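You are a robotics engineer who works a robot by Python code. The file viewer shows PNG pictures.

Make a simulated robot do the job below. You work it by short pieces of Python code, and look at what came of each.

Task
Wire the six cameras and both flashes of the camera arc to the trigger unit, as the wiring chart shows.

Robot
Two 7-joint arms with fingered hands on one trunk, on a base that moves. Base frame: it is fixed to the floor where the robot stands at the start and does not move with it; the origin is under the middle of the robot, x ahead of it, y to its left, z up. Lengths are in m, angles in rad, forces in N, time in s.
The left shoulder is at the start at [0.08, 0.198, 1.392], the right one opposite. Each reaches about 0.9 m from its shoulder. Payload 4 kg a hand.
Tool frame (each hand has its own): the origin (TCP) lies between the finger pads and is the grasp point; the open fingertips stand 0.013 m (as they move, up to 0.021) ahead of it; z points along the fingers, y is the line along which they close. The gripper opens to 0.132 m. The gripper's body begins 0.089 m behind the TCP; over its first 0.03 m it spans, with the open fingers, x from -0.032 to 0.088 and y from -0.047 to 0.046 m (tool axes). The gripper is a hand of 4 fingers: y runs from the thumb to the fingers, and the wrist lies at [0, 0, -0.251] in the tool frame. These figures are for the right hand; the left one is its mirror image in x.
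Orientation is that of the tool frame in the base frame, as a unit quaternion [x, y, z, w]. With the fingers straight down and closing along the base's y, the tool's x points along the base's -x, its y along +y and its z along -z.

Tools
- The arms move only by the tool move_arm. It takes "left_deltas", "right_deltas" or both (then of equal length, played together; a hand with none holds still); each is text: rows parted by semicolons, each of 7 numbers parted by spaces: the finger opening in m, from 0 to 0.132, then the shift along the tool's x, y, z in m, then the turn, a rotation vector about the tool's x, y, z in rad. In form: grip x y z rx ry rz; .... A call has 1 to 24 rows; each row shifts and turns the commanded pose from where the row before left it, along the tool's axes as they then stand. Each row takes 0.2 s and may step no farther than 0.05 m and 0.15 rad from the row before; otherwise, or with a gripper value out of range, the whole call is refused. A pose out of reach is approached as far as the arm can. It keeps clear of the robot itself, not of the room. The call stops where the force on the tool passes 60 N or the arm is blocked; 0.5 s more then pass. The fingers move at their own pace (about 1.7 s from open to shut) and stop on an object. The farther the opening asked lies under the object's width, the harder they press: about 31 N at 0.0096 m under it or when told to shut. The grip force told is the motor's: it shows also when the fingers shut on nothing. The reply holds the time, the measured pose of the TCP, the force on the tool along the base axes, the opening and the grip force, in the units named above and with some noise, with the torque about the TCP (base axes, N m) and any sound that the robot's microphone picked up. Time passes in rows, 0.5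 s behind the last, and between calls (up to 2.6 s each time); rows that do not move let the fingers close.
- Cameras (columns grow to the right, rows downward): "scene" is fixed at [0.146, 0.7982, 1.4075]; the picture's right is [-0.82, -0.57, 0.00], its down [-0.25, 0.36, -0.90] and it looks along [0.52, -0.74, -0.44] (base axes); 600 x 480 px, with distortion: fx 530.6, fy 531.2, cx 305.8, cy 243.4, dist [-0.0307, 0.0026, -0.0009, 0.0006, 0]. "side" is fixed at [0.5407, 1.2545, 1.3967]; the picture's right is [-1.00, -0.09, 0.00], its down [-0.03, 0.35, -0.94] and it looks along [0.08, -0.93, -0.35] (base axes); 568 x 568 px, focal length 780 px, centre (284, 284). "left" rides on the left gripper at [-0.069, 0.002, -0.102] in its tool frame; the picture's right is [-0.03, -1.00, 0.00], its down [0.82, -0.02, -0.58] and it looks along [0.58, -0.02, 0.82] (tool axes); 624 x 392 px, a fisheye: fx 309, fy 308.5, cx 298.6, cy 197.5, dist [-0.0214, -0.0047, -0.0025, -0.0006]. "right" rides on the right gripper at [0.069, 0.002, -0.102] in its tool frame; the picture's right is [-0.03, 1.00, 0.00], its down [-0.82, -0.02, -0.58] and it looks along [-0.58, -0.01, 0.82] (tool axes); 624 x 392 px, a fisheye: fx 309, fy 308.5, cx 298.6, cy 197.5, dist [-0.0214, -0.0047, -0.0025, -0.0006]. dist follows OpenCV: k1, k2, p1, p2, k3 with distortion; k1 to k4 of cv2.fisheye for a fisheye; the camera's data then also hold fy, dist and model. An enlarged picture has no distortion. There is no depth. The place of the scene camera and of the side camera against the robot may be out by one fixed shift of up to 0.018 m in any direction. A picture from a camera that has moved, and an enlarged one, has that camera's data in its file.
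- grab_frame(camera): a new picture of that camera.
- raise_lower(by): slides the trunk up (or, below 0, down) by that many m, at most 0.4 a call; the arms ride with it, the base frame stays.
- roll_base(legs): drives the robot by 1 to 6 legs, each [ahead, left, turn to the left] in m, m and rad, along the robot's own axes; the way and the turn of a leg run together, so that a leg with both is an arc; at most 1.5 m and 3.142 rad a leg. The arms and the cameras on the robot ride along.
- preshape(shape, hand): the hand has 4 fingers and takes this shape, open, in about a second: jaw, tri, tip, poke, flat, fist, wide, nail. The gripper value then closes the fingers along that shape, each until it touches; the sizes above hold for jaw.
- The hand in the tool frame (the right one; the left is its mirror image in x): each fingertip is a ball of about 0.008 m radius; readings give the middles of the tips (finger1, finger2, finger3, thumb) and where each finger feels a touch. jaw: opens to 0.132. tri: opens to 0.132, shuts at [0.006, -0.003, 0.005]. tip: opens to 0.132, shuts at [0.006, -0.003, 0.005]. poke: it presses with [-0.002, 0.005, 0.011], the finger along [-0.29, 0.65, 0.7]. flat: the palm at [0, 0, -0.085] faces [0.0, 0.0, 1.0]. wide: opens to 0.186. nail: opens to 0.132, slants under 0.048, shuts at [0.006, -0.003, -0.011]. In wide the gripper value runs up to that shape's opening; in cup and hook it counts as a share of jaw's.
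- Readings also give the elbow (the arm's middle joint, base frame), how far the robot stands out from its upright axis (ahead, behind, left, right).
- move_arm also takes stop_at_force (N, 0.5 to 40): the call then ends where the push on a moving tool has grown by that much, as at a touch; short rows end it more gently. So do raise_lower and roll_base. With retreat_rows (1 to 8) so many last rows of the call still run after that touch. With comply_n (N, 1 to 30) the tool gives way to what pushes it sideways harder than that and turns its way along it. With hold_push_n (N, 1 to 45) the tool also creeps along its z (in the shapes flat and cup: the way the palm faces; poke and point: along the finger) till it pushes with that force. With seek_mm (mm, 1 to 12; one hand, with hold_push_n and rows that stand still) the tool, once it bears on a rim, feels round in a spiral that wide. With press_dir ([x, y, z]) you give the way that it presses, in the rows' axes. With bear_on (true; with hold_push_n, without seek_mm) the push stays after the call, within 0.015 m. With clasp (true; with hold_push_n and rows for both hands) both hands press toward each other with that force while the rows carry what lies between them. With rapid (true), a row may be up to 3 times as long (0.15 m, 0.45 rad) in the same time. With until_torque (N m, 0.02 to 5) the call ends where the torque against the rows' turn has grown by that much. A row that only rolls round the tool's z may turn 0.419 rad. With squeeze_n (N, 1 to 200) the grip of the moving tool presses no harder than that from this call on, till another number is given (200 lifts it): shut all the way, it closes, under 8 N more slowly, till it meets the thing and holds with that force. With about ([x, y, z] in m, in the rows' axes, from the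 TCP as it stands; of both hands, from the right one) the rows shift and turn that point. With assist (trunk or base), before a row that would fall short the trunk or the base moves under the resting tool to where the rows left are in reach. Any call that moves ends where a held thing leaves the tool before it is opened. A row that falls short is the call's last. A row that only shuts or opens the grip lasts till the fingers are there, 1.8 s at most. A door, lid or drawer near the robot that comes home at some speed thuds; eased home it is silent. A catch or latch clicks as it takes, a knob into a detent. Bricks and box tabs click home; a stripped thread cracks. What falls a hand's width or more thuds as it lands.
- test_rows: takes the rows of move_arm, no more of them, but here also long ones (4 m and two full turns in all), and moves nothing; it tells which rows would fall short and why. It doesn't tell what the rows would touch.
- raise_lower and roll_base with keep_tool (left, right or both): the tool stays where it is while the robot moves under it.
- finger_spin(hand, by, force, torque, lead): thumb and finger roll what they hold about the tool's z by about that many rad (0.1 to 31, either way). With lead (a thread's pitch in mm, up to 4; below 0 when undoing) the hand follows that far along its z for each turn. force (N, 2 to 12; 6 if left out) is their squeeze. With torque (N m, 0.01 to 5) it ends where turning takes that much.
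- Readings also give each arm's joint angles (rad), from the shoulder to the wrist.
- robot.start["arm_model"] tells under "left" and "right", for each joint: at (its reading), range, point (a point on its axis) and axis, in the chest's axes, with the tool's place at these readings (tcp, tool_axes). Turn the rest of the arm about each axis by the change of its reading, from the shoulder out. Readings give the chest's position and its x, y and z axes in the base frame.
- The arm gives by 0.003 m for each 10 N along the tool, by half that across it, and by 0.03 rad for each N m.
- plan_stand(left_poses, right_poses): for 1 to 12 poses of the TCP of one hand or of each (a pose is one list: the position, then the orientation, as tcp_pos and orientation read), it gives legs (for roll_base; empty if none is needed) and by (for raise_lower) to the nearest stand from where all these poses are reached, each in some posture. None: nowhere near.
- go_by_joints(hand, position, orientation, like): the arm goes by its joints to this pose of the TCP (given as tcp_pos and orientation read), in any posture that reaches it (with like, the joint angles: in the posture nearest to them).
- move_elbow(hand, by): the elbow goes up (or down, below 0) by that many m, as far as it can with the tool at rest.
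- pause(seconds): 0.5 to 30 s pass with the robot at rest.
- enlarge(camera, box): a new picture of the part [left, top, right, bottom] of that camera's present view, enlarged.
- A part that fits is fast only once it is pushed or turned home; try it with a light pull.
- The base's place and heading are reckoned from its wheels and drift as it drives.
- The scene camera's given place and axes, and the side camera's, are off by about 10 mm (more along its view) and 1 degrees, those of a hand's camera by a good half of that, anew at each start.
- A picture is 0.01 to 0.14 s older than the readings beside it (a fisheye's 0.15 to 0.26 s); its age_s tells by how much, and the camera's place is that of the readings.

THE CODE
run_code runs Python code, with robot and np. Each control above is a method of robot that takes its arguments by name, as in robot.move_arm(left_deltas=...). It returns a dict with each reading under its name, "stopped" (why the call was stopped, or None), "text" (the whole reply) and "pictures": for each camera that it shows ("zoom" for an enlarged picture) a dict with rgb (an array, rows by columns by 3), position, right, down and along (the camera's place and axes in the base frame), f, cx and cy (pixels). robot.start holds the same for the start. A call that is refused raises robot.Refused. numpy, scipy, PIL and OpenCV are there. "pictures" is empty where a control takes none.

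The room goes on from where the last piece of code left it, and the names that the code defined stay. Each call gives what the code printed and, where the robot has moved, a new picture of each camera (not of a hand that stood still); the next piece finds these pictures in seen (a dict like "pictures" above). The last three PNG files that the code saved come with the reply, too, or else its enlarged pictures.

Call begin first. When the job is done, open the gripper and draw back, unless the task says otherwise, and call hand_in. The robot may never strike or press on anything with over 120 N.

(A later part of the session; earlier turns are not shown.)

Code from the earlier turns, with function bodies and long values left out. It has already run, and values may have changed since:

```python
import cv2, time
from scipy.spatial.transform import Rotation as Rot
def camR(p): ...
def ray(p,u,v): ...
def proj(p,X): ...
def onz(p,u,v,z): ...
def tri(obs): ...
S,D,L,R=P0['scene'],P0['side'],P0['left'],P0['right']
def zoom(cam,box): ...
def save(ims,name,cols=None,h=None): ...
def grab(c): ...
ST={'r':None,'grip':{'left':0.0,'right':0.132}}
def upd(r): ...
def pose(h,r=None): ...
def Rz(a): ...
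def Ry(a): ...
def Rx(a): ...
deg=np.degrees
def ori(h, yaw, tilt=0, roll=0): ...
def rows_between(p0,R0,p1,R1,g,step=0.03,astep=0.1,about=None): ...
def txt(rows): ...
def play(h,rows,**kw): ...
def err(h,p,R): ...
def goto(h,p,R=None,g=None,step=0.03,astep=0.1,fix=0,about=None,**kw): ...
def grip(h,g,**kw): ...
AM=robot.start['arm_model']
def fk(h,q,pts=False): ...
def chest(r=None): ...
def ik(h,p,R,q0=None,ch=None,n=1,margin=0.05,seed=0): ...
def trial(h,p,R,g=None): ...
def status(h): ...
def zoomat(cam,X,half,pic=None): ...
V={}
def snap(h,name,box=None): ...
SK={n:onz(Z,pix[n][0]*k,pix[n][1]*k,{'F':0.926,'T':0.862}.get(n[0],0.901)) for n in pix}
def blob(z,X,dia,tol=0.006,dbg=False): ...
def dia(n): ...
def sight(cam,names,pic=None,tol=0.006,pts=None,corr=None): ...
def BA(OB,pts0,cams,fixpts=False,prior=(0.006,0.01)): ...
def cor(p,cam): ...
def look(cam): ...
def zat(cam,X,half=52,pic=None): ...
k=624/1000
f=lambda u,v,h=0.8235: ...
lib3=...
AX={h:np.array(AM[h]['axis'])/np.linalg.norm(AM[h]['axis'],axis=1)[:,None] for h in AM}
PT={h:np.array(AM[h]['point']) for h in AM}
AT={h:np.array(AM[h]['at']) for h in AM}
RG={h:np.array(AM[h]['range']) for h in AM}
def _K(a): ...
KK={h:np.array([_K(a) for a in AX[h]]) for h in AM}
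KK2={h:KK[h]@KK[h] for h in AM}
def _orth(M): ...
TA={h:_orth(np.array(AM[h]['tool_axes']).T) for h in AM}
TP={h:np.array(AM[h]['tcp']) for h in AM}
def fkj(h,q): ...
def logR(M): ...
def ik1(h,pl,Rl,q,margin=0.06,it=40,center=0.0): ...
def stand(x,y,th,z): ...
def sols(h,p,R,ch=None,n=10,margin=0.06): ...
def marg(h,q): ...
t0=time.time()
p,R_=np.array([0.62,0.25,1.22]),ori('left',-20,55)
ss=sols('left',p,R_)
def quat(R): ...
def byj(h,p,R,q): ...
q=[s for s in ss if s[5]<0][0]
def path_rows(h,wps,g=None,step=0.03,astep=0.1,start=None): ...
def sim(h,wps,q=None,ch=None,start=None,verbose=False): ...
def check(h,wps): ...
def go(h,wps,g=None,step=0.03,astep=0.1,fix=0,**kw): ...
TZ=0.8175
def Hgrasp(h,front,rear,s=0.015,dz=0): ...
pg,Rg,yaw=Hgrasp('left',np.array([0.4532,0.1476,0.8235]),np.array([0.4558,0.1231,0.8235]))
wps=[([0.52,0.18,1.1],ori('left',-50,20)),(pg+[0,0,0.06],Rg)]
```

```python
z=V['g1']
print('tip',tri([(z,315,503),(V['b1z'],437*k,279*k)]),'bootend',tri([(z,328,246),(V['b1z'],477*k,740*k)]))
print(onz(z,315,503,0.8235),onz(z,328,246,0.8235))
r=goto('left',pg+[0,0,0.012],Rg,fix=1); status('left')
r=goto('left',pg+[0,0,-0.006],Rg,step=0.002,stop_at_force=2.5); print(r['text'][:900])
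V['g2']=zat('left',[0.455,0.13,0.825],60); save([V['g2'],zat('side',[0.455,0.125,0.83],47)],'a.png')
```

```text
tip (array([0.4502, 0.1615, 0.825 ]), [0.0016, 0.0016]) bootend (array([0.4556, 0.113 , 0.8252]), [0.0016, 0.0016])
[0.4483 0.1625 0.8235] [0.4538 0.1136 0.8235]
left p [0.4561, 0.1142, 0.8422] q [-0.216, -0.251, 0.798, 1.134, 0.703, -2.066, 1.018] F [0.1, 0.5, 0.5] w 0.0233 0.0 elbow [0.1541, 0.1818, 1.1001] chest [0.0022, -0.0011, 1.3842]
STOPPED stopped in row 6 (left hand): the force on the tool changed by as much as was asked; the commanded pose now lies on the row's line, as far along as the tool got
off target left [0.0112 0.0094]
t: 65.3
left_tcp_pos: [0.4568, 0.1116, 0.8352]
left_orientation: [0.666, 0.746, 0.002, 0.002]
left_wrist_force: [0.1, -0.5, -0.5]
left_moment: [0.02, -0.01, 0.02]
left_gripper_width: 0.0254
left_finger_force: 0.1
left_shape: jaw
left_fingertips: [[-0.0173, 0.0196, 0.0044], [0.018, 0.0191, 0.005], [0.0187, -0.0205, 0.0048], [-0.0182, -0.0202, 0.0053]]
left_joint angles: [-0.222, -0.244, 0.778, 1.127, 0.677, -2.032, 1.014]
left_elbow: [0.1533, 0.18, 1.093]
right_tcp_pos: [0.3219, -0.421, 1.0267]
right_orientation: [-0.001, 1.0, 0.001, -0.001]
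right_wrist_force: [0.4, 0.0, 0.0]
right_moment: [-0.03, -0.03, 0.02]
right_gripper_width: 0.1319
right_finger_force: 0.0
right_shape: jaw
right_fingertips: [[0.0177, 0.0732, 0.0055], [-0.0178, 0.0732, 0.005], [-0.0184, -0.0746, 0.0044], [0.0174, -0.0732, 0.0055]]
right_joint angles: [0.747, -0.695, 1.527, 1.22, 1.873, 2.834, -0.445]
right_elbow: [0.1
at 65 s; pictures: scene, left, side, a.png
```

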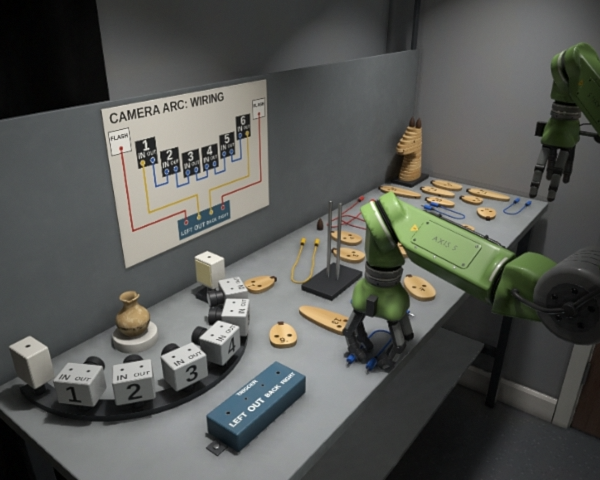

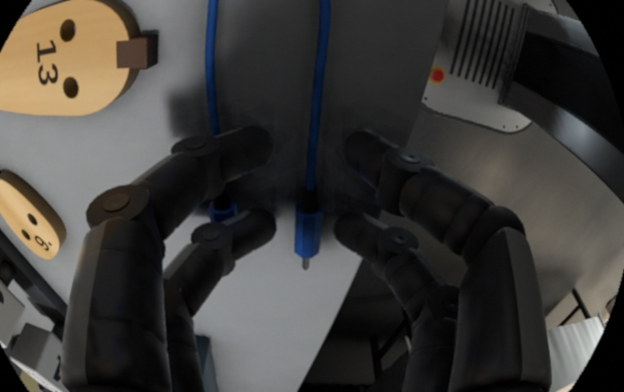

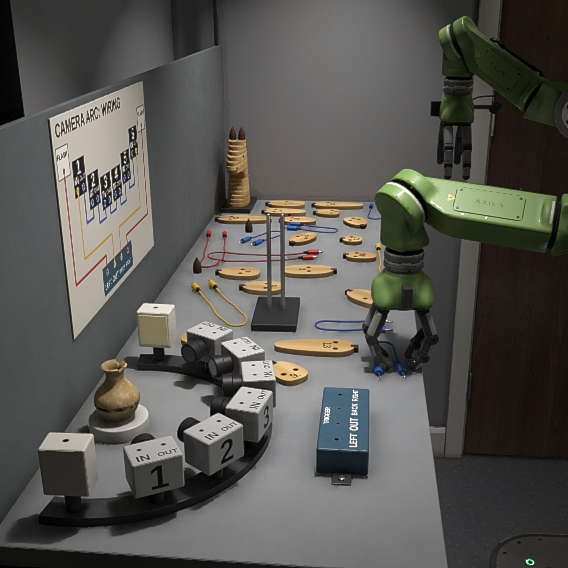

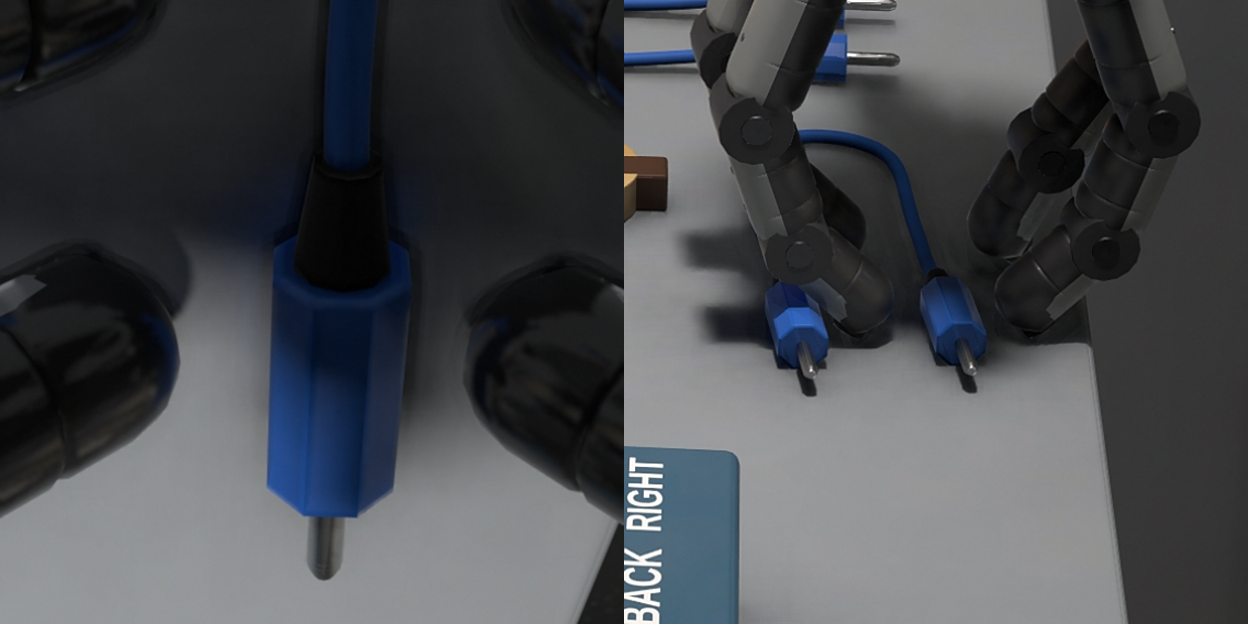

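```python
p0,R0=pose('left')
r=play('left',[[0.0254,0,0.001,0.0005,0,0,0]]); 
r=play('left',[[0.005,0,0,0,0,0,0]]*3); print(r['text'][:800])
i1=zat('side',[0.455,0.125,0.83],47)
r=play('left',[[0.005,0,0,-0.008,0,0,0]]*4); print(r['text'][:800])
save([i1,zat('side',[0.455,0.125,0.85],47),zat('left',[0.455,0.13,0.86],60),zat('scene',[0.455,0.125,0.85],50)],'a.png',cols=2)
```

```text
t: 67.6
left_tcp_pos: [0.457, 0.1119, 0.8357]
left_orientation: [0.666, 0.746, 0.003, 0.002]
left_wrist_force: [-0.3, 1.3, 2.0]
left_mean force: [-0.09, -0.1, 1.31]
left_moment: [0.04, 0.03, 0.05]
left_gripper_width: 0.0045
left_finger_force: 0.0
left_shape: jaw
left_fingertips: [[-0.0183, 0.011, 0.0043], [0.018, 0.0127, 0.0059], [0.0182, -0.0126, 0.0064], [-0.0186, -0.011, 0.0056]]
left_touch: [-, [0.0183, 0.0062, 0.0078], [0.0179, -0.0072, 0.0091], -]
left_joint angles: [-0.222, -0.243, 0.778, 1.126, 0.675, -2.032, 1.014]
left_elbow: [0.1523, 0.1813, 1.0945]
right_tcp_pos: [0.3214, -0.4211, 1.0269]
right_orientation: [-0.001, 1.0, 0.001, -0.001]
right_wrist_force: [-0.9, 0.0, -0.7]
right_mean force: [-0.16, -0.02, -0.13]
right_moment: [0.0, 0.01, 0.03]
right_gripper_width: 0.1319
right_f
t: 68.7
left_tcp_pos: [0.4575, 0.1125, 0.8652]
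left_orientation: [0.667, 0.745, 0.003, 0.003]
left_wrist_force: [0.3, 0.0, 0.0]
left_moment: [0.0, 0.0, 0.03]
left_gripper_width: 0.0049
left_finger_force: 0.0
left_shape: jaw
left_fingertips: [[-0.0183, 0.011, 0.0043], [0.0177, 0.0108, 0.0053], [0.0179, -0.0105, 0.006], [-0.0186, -0.011, 0.0056]]
left_touch: [-, [0.0176, 0.0063, 0.0078], [0.0181, -0.0055, 0.008], -]
left_joint angles: [-0.222, -0.284, 0.876, 1.127, 0.724, -2.115, 1.059]
left_elbow: [0.1559, 0.1822, 1.1083]
right_tcp_pos: [0.3216, -0.421, 1.0268]
right_orientation: [-0.001, 1.0, 0.001, -0.001]
right_wrist_force: [0.1, 0.0, 0.1]
right_moment: [0.01, 0.01, -0.01]
right_gripper_width: 0.1319
right_finger_force: 0.0
right_shape: jaw
right_fingertips: [[0.0177, 0.0732, 0.0055], [-
at 69 s; pictures: scene, left, side, a.png
```

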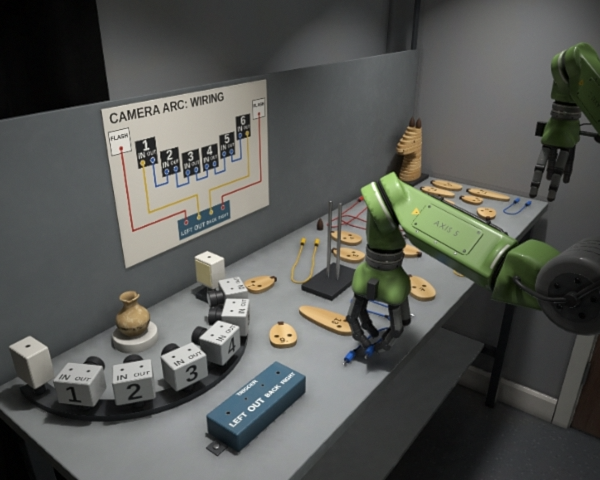

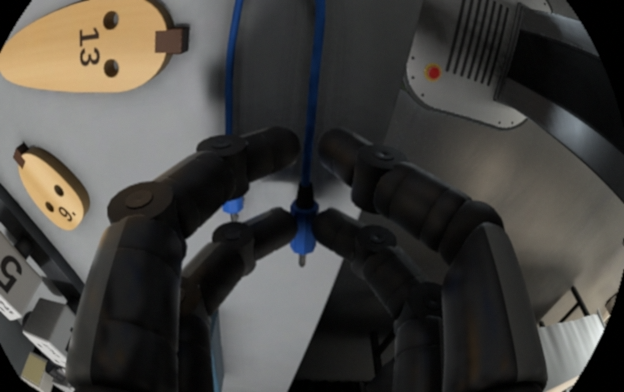

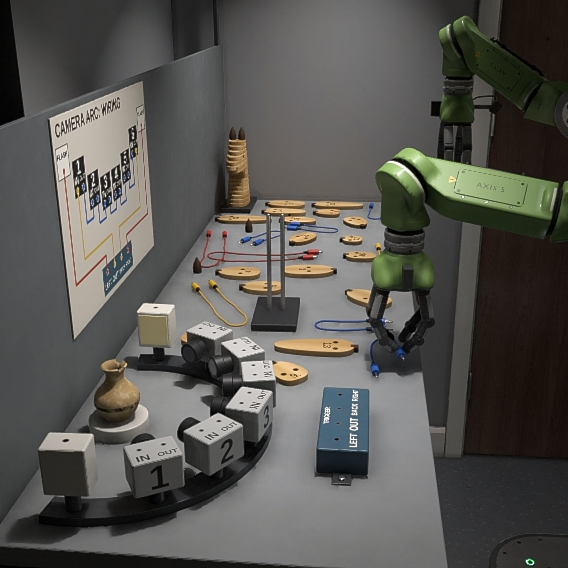

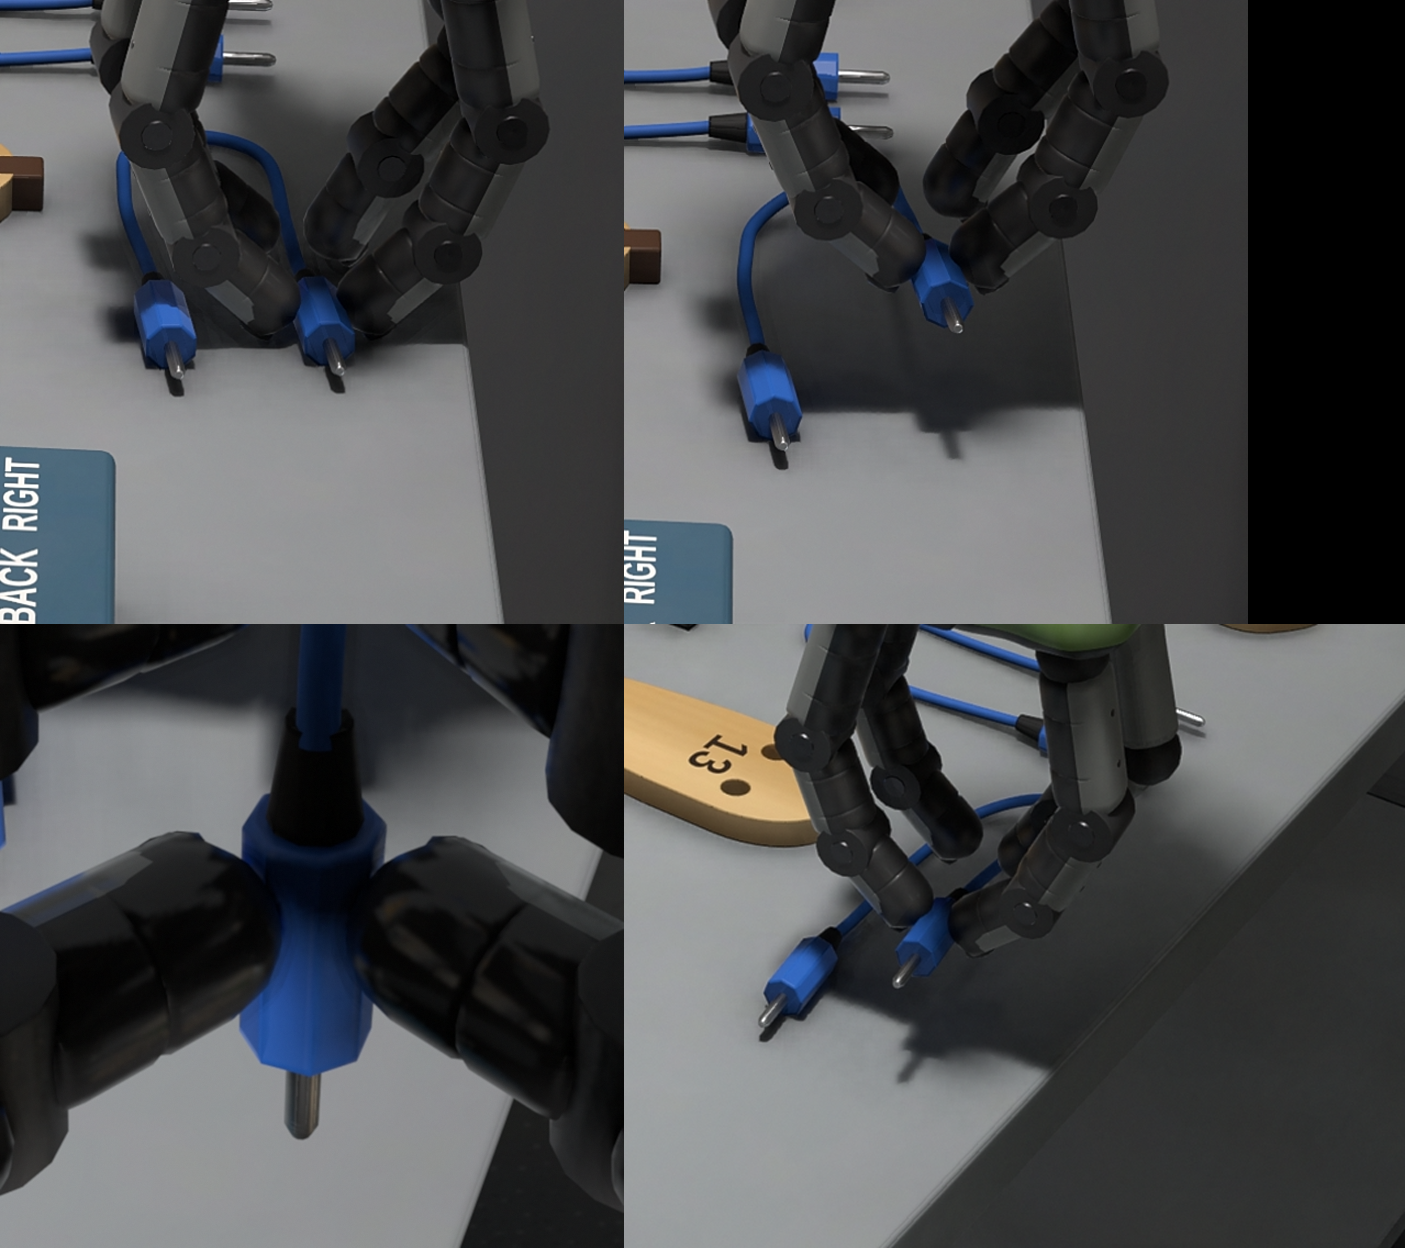

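```python
r=goto('left',[0.4575,0.1125,0.8375],Rg,step=0.008); 
r=play('left',[[0.02,0,0,0,0,0,0]]); r=goto('left',[0.456,0.114,0.875],Rg)
r=upd(robot.preshape(shape='nail',hand='left')); r=grip('left',0.022); print(r['left_fingertips'],r['left_gripper_width'])
robot.pause(seconds=0.5)
V['g3']=zat('left',[0.455,0.125,0.83],80); save([V['g3'],zat('side',[0.455,0.125,0.85],60)],'a.png')
```

```text
[[-0.018, 0.0183, -0.0108], [0.019, 0.0177, -0.011], [0.0174, -0.0174, -0.0107], [-0.0183, -0.0201, -0.0109]] 0.0207
at 76 s; pictures: scene, left, side, a.png
```

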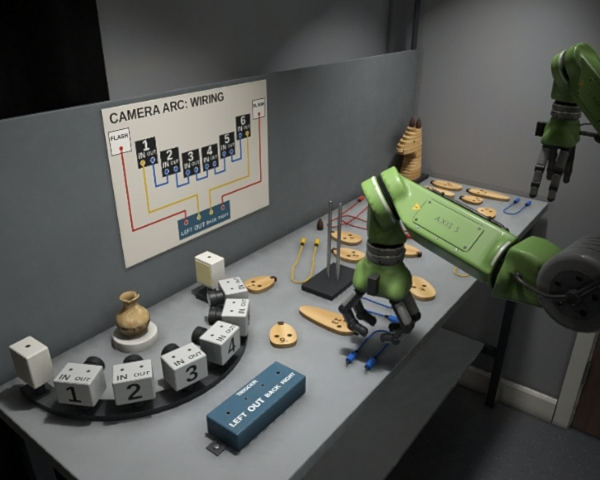

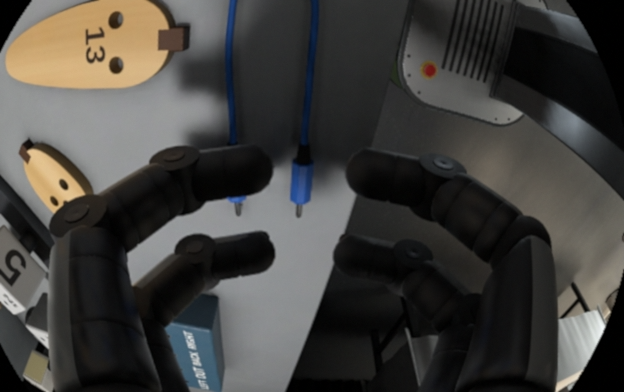

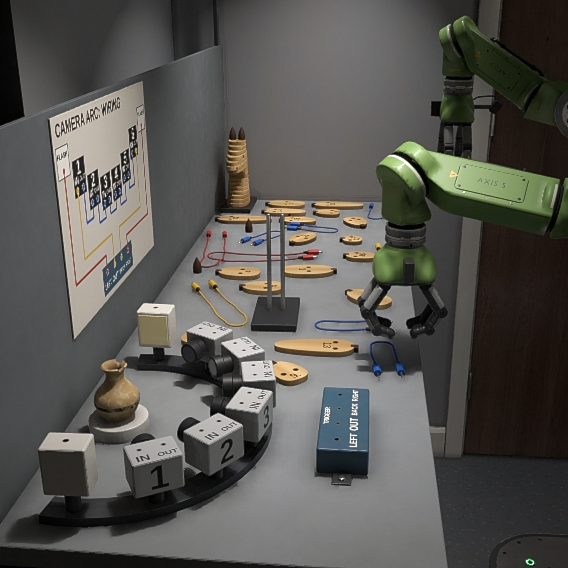

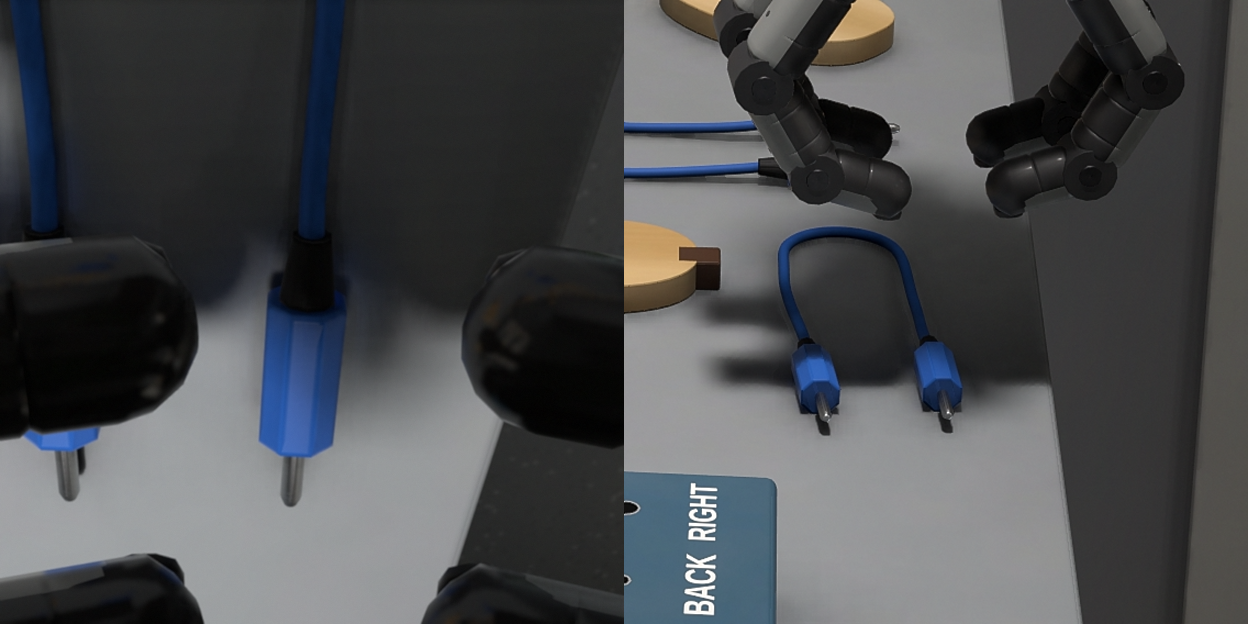

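```python
z=V['g3']; tip=onz(z,291,505,0.826); be=onz(z,313,233,0.826); print(tip,be)
a=(tip-be)/np.linalg.norm(tip-be)
r=upd(robot.preshape(shape='jaw',hand='left')); r=grip('left',0.02)
pg,Rg,yaw=Hgrasp('left',tip-a*0.014+[0.0012,0,0],be+[0.0012,0,0]); pg[2]=0.840
r=goto('left',pg,Rg,fix=2); status('left'); print(pg)
r=play('left',[[0.02,0,0,0,0,0,0]]*10,hold_push_n=5); print(r['text'][:700])
r=play('left',[[0.0,0,0,0,0,0,0]]*5,hold_push_n=5,squeeze_n=12); print(r['text'][:700])
i1=zat('side',[0.458,0.125,0.83],47)
r=play('left',[[0.0,0,0,-0.006,0,0,0]]*4); print(r['text'][:700])
save([i1,zat('side',[0.458,0.125,0.85],47),zat('left',[0.458,0.13,0.85],60)],'a.png',cols=3,h=500)
```

```text
[0.4528 0.1609 0.826 ] [0.456  0.1127 0.826 ]
left p [0.4567, 0.1126, 0.8399] q [-0.218, -0.25, 0.815, 1.086, 0.681, -2.025, 0.958] F [0.1, 0.0, -0.3] w 0.0203 0.0 elbow [0.1549, 0.1807, 1.1025] chest [0.0025, -0.001, 1.3895]
[0.4571 0.114  0.84  ]
t: 83.8
left_tcp_pos: [0.4587, 0.1123, 0.8353]
left_orientation: [0.684, 0.729, -0.001, 0.0]
left_wrist_force: [-0.8, 0.7, 6.3]
left_mean force: [-0.17, 0.59, 3.7]
left_moment: [0.07, 0.0, 0.0]
left_gripper_width: 0.0203
left_finger_force: 0.0
left_shape: jaw
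left_fingertips: [[-0.0177, 0.0175, 0.0045], [0.0186, 0.017, 0.005], [0.0188, -0.018, 0.0054], [-0.0177, -0.0178, 0.005]]
left_touch: [-, [0.0193, 0.0159, 0.0137], [0.0198, -0.0167, 0.0141], [-0.0186, -0.0204, 0.014]]
left_joint angles: [-0.218, -0.244, 0.799, 1.079, 0.665, -2.002, 0.946]
left_elbow: [0.1572, 0.1791, 1.102]
right_tcp_pos: [0.3215, -0.421, 1.0269]
right_orientation: [-0.001, 1.0, 0.001, -0.001]
right_wrist_force: [0.0, 1
t: 85.2
left_tcp_pos: [0.4591, 0.1121, 0.8351]
left_orientation: [0.684, 0.729, -0.001, 0.001]
left_wrist_force: [0.7, -0.4, 3.1]
left_mean force: [0.05, 0.0, 5.08]
left_moment: [0.09, -0.01, -0.04]
left_gripper_width: 0.0015
left_finger_force: 11.4
left_shape: jaw
left_fingertips: [[-0.0186, 0.0044, 0.004], [0.0179, 0.0106, 0.0052], [0.0183, -0.0107, 0.0052], [-0.0185, -0.0037, 0.0029]]
left_touch: [-, [0.0187, 0.006, 0.0071], [0.0188, -0.0069, 0.0047], -]
left_joint angles: [-0.218, -0.243, 0.799, 1.079, 0.667, -2.0, 0.944]
left_elbow: [0.1572, 0.1791, 1.102]
right_tcp_pos: [0.3216, -0.4212, 1.0268]
right_orientation: [-0.001, 1.0, 0.001, -0.001]
right_wrist_force: [-0.9, 0.1, -0.1]
right_
t: 86.4
left_tcp_pos: [0.4569, 0.1143, 0.8584]
left_orientation: [0.684, 0.729, -0.001, -0.001]
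left_wrist_force: [0.2, 0.5, 0.1]
left_moment: [0.0, 0.01, 0.03]
left_gripper_width: 0.0
left_finger_force: 4.2
left_shape: jaw
left_fingertips: [[-0.0179, 0.004, 0.0045], [0.0176, 0.0099, 0.0054], [0.0184, -0.01, 0.0055], [-0.0185, -0.0037, 0.0029]]
left_touch: [-, [0.0179, 0.0045, 0.0077], [0.0179, -0.0048, 0.0069], -]
left_joint angles: [-0.218, -0.279, 0.874, 1.1, 0.716, -2.091, 0.993]
left_elbow: [0.158, 0.1804, 1.1091]
right_tcp_pos: [0.3215, -0.421, 1.0269]
right_orientation: [-0.001, 1.0, 0.001, -0.001]
right_wrist_force: [0.7, 0.1, 0.2]
right_moment: [0.02, -0.01, -0.01]
right_gripper_wid
at 86 s; pictures: scene, left, side, a.png
```

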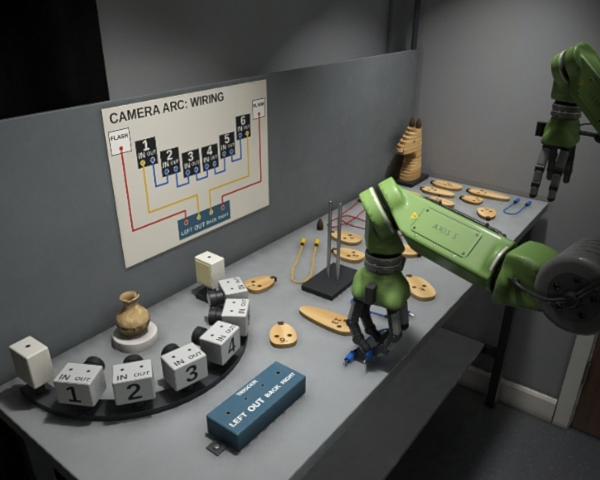

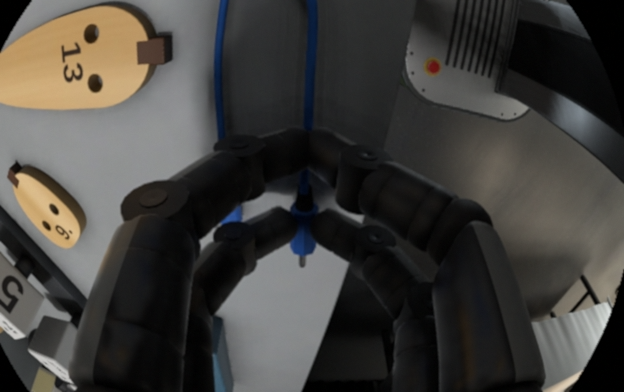

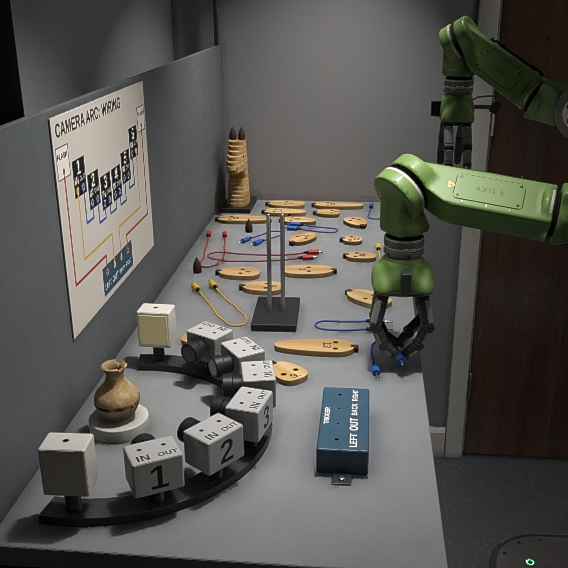

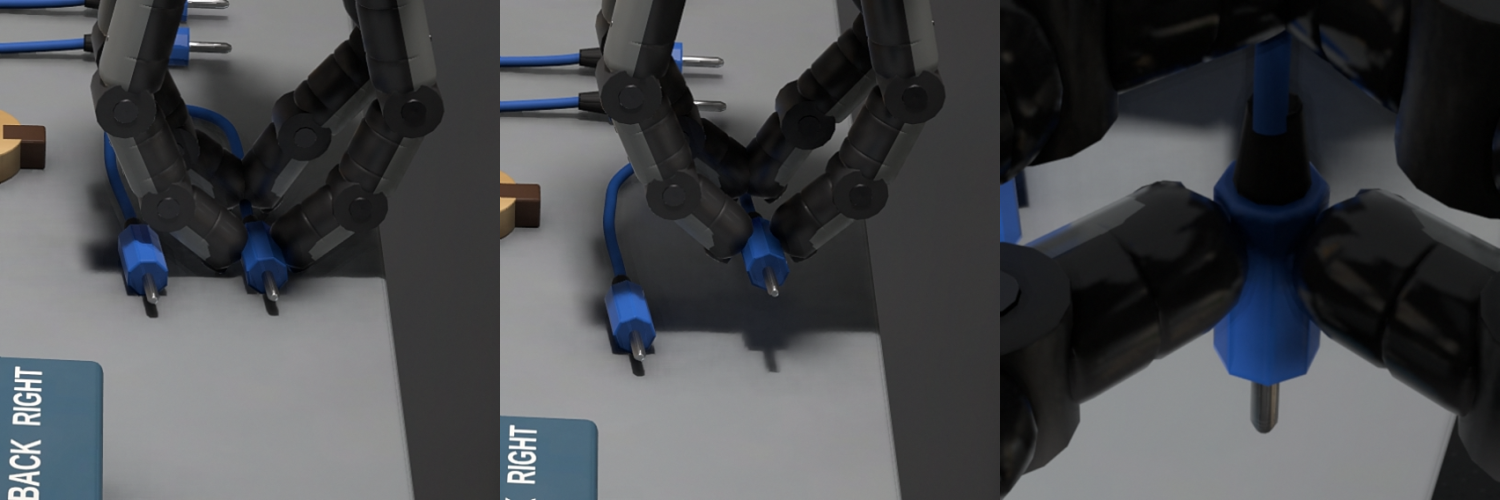

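```python
r=upd(robot.pause(seconds=6)); print(r['left_fingertips'],r['left_touch'],r['left_finger_force'])
i0=zat('left',[0.458,0.13,0.85],60)
go('left',[([0.485,0.125,0.92],Rg),([0.495,0.14,1.0],Rg),([0.495,0.16,1.07],Rg)],step=0.012)
r=upd(robot.pause(seconds=3)); print(r['left_fingertips'],r['left_touch'],r['left_finger_force'],r['left_mean force'])
save([i0,zat('side',[0.495,0.13,0.95],130),zat('scene',[0.495,0.13,0.95],110)],'a.png',cols=3,h=500)
```

```text
[[-0.0179, 0.004, 0.0045], [0.0176, 0.0099, 0.0054], [0.0184, -0.01, 0.0055], [-0.0185, -0.0037, 0.0029]] [None, [0.0182, 0.0051, 0.0071], [0.0186, -0.0048, 0.0073], None] 4.9
[[-0.0179, 0.004, 0.0045], [0.0176, 0.0099, 0.0054], [0.0184, -0.01, 0.0055], [-0.0185, -0.0037, 0.0029]] [None, [0.0193, 0.0047, 0.0082], [0.0196, -0.0039, 0.007], None] 4.5 [-0.14, 0.12, -0.12]
at 100 s; pictures: scene, left, side, a.png
```

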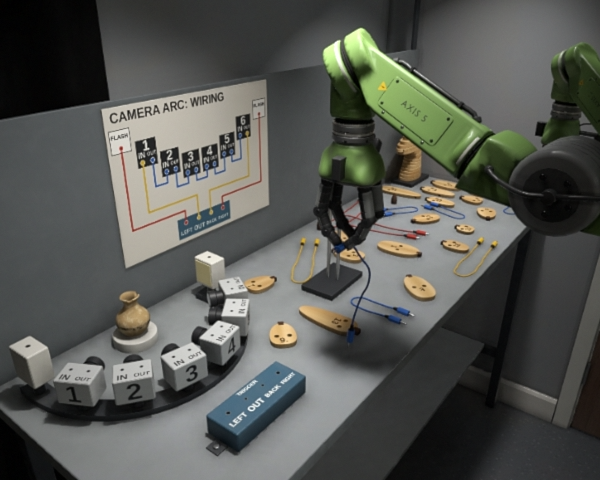

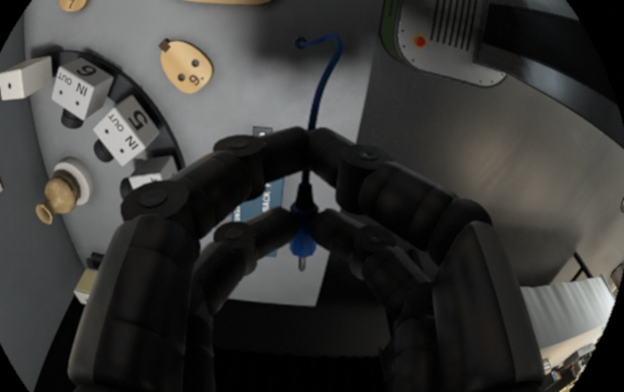

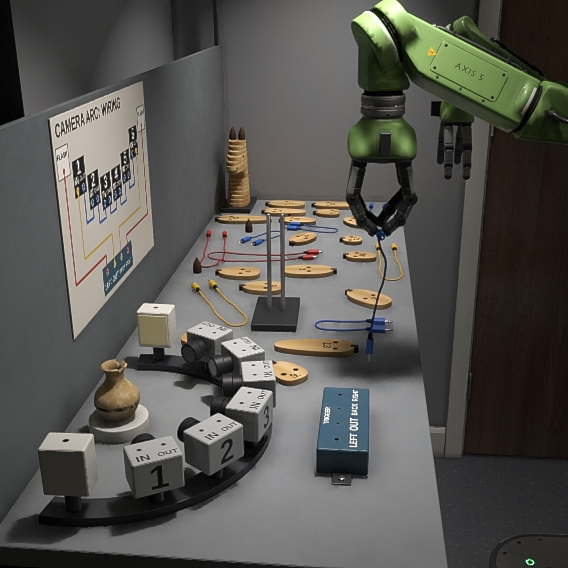

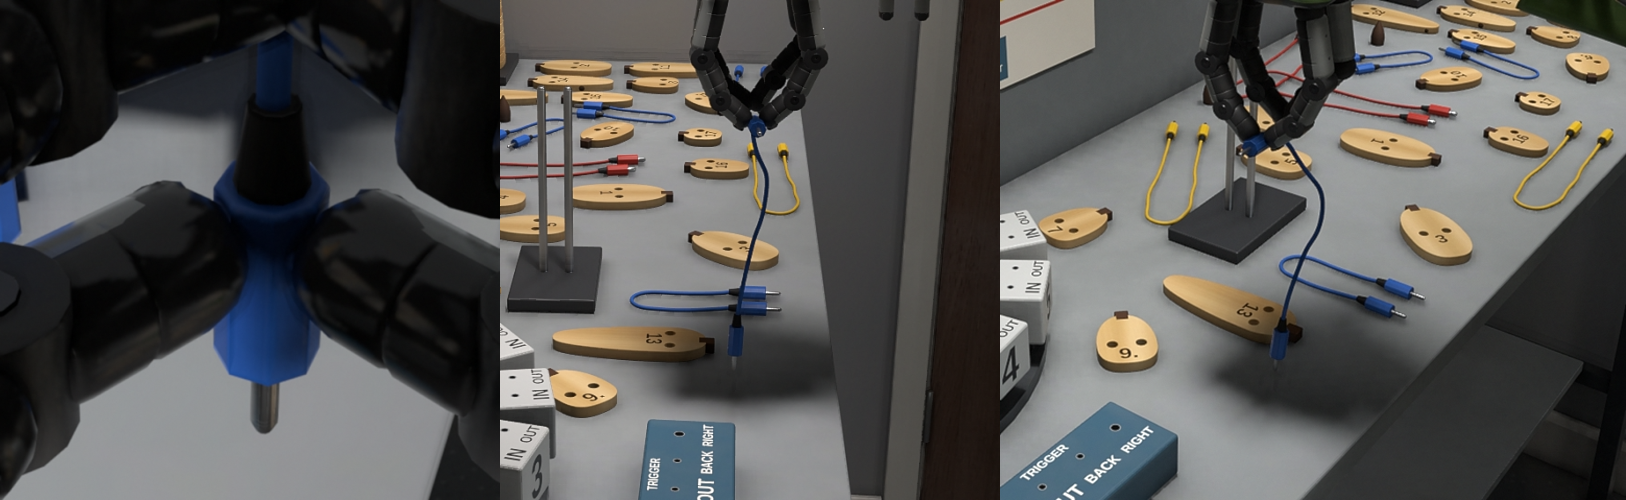

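```python
wps=[([0.42,-0.42,1.12],ori('right',110,5)),([0.58,-0.36,1.13],ori('right',40,25)),([0.68,-0.33,1.13],ori('right',10,30))]
print(sim('right',wps,verbose=True)[:2])
go('right',wps); status('right'); robot.pause(seconds=0.5)
V['r1']=look('right'); V['r1z']=cor(zoom('right',[90,10,510,380]),'right')
go('right',[([0.66,-0.62,1.13],ori('right',0,25))]); status('right'); robot.pause(seconds=0.5)
V['r2']=look('right'); V['r2z']=cor(zoom('right',[90,10,510,380]),'right')
save([V['r1z']],'a.png',h=1000); save([V['r2z']],'b.png',h=1000)
```

```text
0.0355 [ 0.61 -0.11  1.63  0.49  1.93  2.83  0.94]
   0.0 [0.5  0.29 0.89 1.06 2.41 2.74 2.57]
   0.0679 [0.34 0.72 0.09 1.66 2.12 2.83 2.97]
(np.float64(0.0679), np.float64(0.55))
right hand would fall short: row 1, 2, 3 (row 1: joint 3, 6 at its end (1 is at the shoulder); short by 0.098 m and 0.89 rad; another posture of the arm reaches the last pose; with assist the robot looks for a place from which the rows are in reach)
Traceback (most recent call last):
  File "code21", line 4, in <module>
    go('right',wps); status('right'); robot.pause(seconds=0.5)
    ~~^^^^^^^^^^^^^
  File "code15", line 27, in go
    if not check(h,wps): raise RuntimeError('path not in reach')
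                         ^^^^^^^^^^^^^^^^^^^^^^^^^^^^^^^^^^^^^^^
RuntimeError: path not in reach
at 100 s; pictures: scene, side
```

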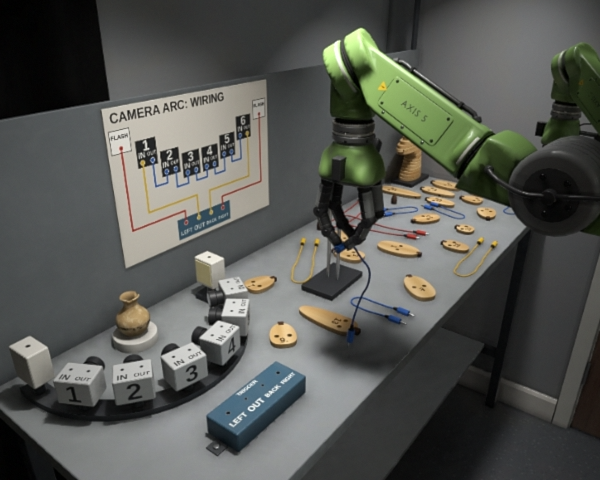

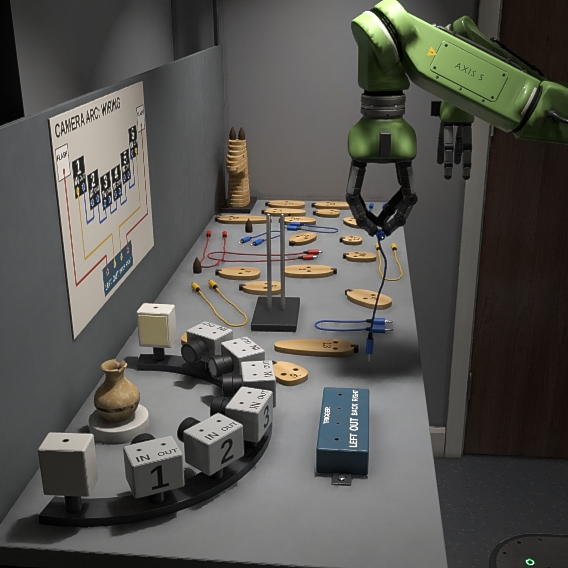

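```python
wps=[([0.42,-0.40,1.06],ori('right',-120,15)),([0.52,-0.33,1.13],ori('right',-65,35)),([0.60,-0.40,1.25],ori('right',-45,70))]
print(sim('right',wps,verbose=True)[:2])
go('right',wps); status('right')
p,R_=np.array([0.62,-0.30,1.22]),ori('right',20,55)
ss=sols('right',p,R_); print([q.round(2).tolist() for q in ss])
byj('right',p,R_,[s for s in ss if s[5]<0][0])
go('right',[([0.70,-0.33,1.13],ori('right',0,30))]); status('right'); robot.pause(seconds=0.5)
V['r1']=look('right'); V['r1z']=cor(zoom('right',[90,10,510,380]),'right')
go('right',[([0.66,-0.62,1.13],ori('right',0,25))]); status('right'); robot.pause(seconds=0.5)
V['r2']=look('right'); V['r2z']=cor(zoom('right',[90,10,510,380]),'right')
save([V['r1z']],'a.png',h=1000); save([V['r2z']],'b.png',h=1000)
```

```text
0.0 [ 0.37 -0.38  1.6   0.77  1.69  2.71 -1.13]
   0.0 [ 0.01 -0.3   1.38  1.14  1.66  2.39 -1.62]
   0.0 [ 0.1  -0.18  1.02  1.54  2.02  1.57 -1.57]
(np.float64(0.0), np.float64(0.12))
right p [0.5998, -0.4005, 1.2491] q [0.099, -0.353, 1.368, 1.304, 2.028, 1.504, -1.494] F [-0.3, 0.5, 0.1] w 0.1319 0.1 elbow [0.1826, -0.2068, 1.1559] chest [0.0025, -0.0005, 1.3708]
[[0.46, -0.09, 1.23, 1.25, 1.28, -1.96, 1.69]]
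right p [0.6196, -0.3, 1.2197] q [0.466, -0.175, 1.377, 1.138, 1.251, -1.904, 1.634] F [0.6, 0.0, -0.4] w 0.132 0.0 elbow [0.2076, -0.2622, 1.1812] chest [0.0026, -0.0008, 1.3708]
right p [0.7024, -0.3311, 1.1305] q [0.262, 0.335, 1.126, 0.618, 0.744, -1.906, 1.955] F [-0.2, -0.6, 0.5] w 0.132 0.1 elbow [0.2995, -0.2569, 1.2337] chest [0.0036, -0.0005, 1.374]
right p [0.6616, -0.6199, 1.1316] q [0.73, 1.169, 0.363, 0.229, 0.815, -1.714, 1.375] F [0.4, -0.8, 0.4] w 0.132 0.0 elbow [0.323, -0.4109, 1.3384] chest [0.005, -0.0018, 1.3754]
at 119 s; pictures: scene, right, side, a.png, b.png
```

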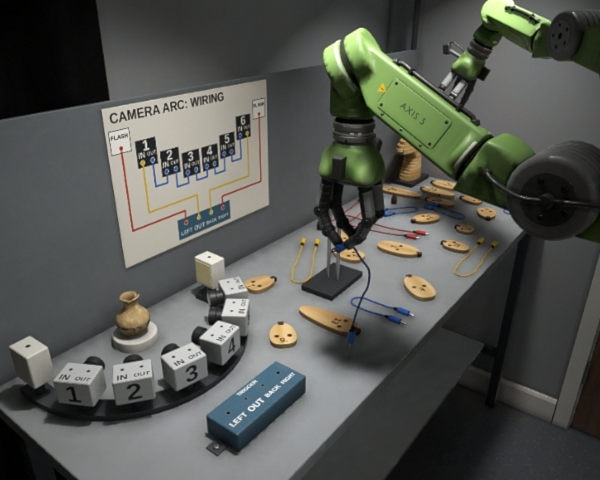

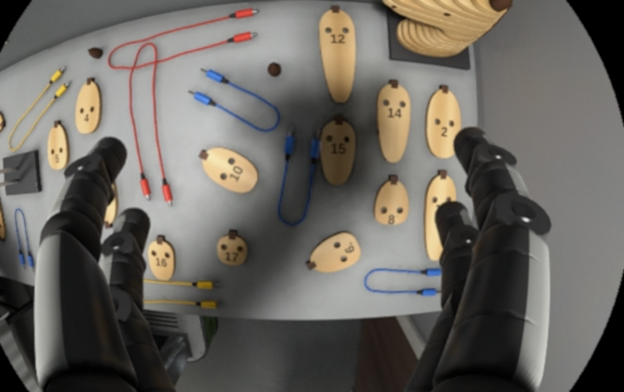

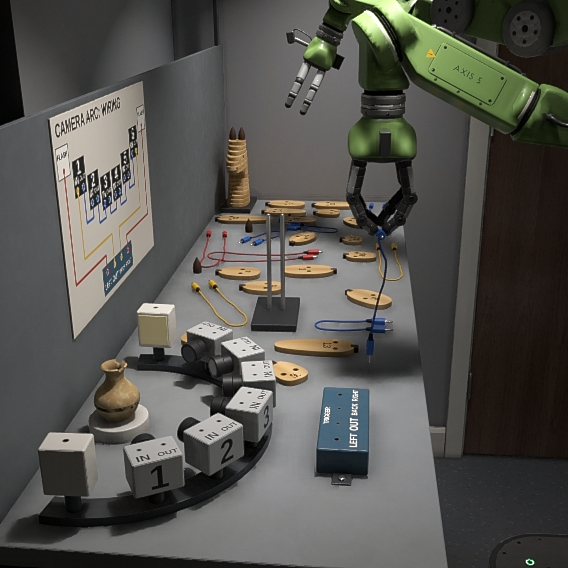

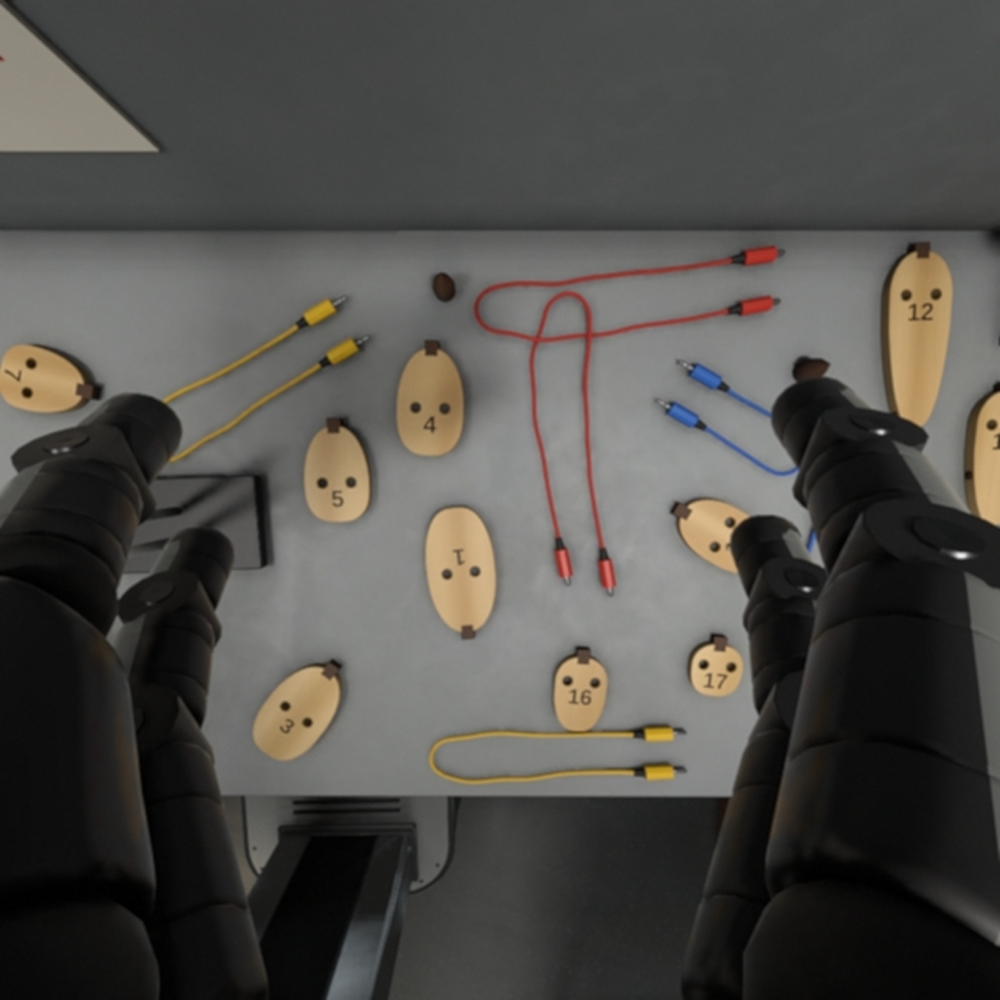

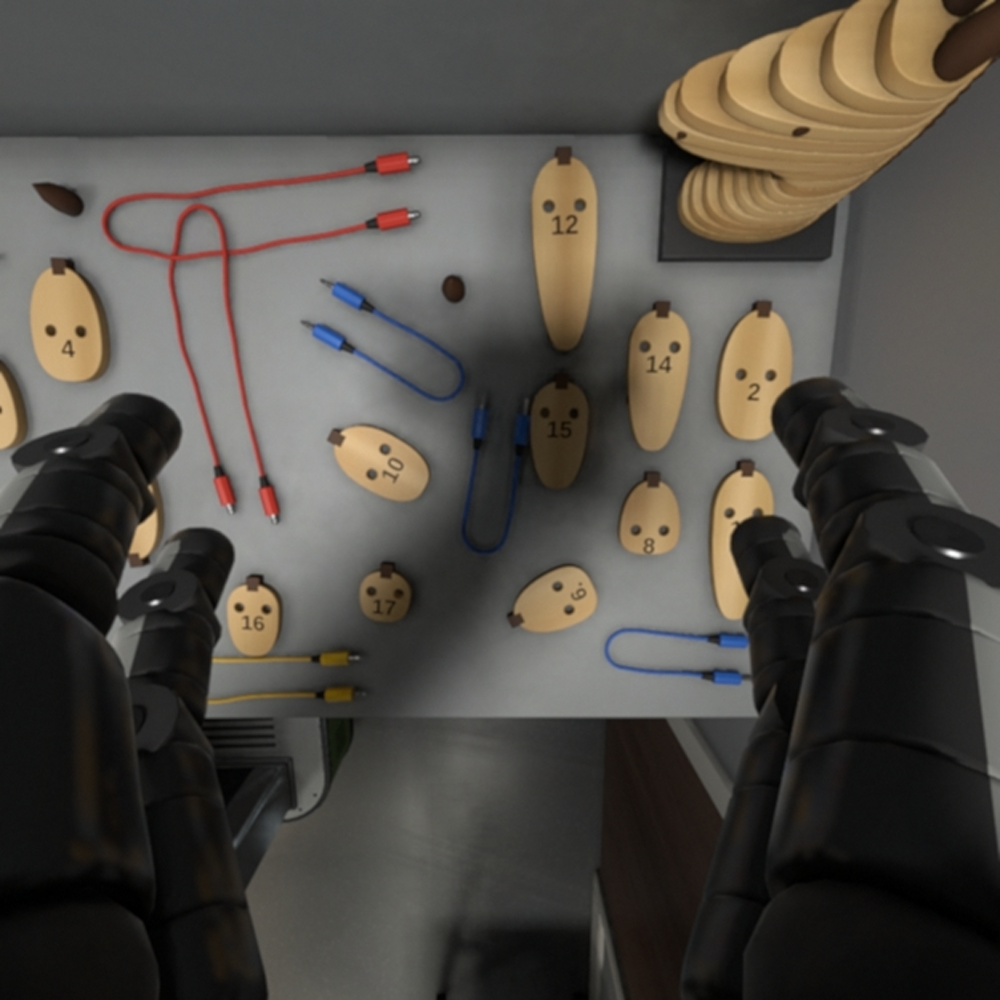

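```python
TZ=0.820
k=V['r1z']['rgb'].shape[0]/1000; print(V['r1z']['rgb'].shape)
kx=V['r1z']['rgb'].shape[1]/ (V['r1z']['rgb'].shape[1]*1000/V['r1z']['rgb'].shape[0])
g1=lambda u,v,h=0.826:onz(V['r1z'],u*k,v*k,h)
g2=lambda u,v,h=0.826:onz(V['r2z'],u*k,v*k,h)
PL={'Y1a':(g1(686,732),g1(636,734)),'Y1b':(g1(686,770),g1(636,772)),'Y2a':(g1(346,298),g1(298,325)),'Y2b':(g1(369,339),g1(321,365)),
'R1a':(g1(568,584),g1(559,540)),'R1b':(g1(611,595),g1(603,549)),'R2a':(g2(421,159),g2(366,167)),'R2b':(g2(421,214),g2(367,224)),
'Ca':(g2(321,281),g2(373,310)),'Cb':(g2(301,322),g2(353,350)),'Da':(g2(483,393),g2(478,448)),'Db':(g2(526,397),g2(520,454)),'Ea':(g2(760,641),g2(708,638)),'Eb':(g2(753,678),g2(702,676))}
for n,(t,b) in PL.items(): print(n,t,b,round(deg(np.arctan2(*(b-t)[1::-1]))))
def plen(f,pts): X=np.array([f(u,v,0.822) for u,v in pts]); return np.linalg.norm(np.diff(X,axis=0),axis=1).sum()
print('Y1',plen(g1,[(636,734),(480,733),(442,740),(431,758),(442,774),(490,781),(636,772)]))
print('R1',plen(g1,[(559,540),(534,410),(538,335),(552,299),(568,292),(585,303),(590,330),(587,440),(603,549)]))
print('R2',plen(g2,[(366,167),(190,193),(120,201),(105,222),(118,247),(175,259),(240,250),(367,224)]))
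print('cones',g1(444,287,0.84),g2(454,288,0.84),'wall',g1(500,230,0.82),g2(500,135,0.82),'end',g2(845,250,0.82),'edge',g2(500,717,0.82))
print('rods',tri([(S,331,201),(D,269,215)]),tri([(S,338,203),(D,283,215)]))
for cam in ['side','scene']:
    p=grab(cam); print(cam,{n:proj(p,SK[n]).round(0).tolist() for n in ['FL','FR','TL','TR','1I']})
```

```text
(624, 624, 3)
Y1a [ 0.4687 -0.4917  0.826 ] [ 0.4675 -0.4472  0.826 ] 92
Y1b [ 0.4329 -0.4922  0.826 ] [ 0.4316 -0.4473  0.826 ] 92
Y2a [ 0.8512 -0.2056  0.826 ] [ 0.8304 -0.1642  0.826 ] 117
Y2b [ 0.8175 -0.2232  0.826 ] [ 0.7973 -0.1817  0.826 ] 116
R1a [ 0.6055 -0.3876  0.826 ] [ 0.6444 -0.3802  0.826 ] 11
R1b [ 0.5951 -0.4249  0.826 ] [ 0.6358 -0.4181  0.826 ] 10
R2a [ 0.8815 -0.5628  0.826 ] [ 0.8774 -0.5196  0.826 ] 95
R2b [ 0.8424 -0.5607  0.826 ] [ 0.8365 -0.5173  0.826 ] 98
Ca [ 0.7952 -0.4768  0.826 ] [ 0.7717 -0.5175  0.826 ] -120
Cb [ 0.7642 -0.4574  0.826 ] [ 0.7408 -0.4986  0.826 ] -120
Da [ 0.703  -0.6054  0.826 ] [ 0.6573 -0.5997  0.826 ] 173
Db [ 0.6987 -0.6414  0.826 ] [ 0.6512 -0.6355  0.826 ] 173
Ea [ 0.4757 -0.8508  0.826 ] [ 0.4796 -0.8036  0.826 ] 85
Eb [ 0.4393 -0.8468  0.826 ] [ 0.4422 -0.7999  0.826 ] 86
Y1 0.39253841999395045
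R1 0.4483750103582945
R2 0.4489199477044956
cones [ 0.853  -0.2888  0.84  ] [ 0.7831 -0.5857  0.84  ] wall [ 0.9042 -0.3347  0.82  ] [ 0.8991 -0.6246  0.82  ] end [ 0.807  -0.8993  0.82  ] edge [ 0.4    -0.6119  0.82  ]
rods (array([ 0.6783, -0.0471,  1.0229]), [0.0073, 0.0073]) (array([ 0.6529, -0.0327,  1.0283]), [0.0066, 0.0066])
side {'FL': [74.0, 438.0], 'FR': [162.0, 311.0], 'TL': [337.0, 442.0], 'TR': [341.0, 398.0], '1I': [144.0, 450.0]}
scene {'FL': [32.0, 350.0], 'FR': [214.0, 257.0], 'TL': [237.0, 418.0], 'TR': [287.0, 375.0], '1I': [74.0, 375.0]}
at 119 s; pictures: none, as the robot has not moved
```

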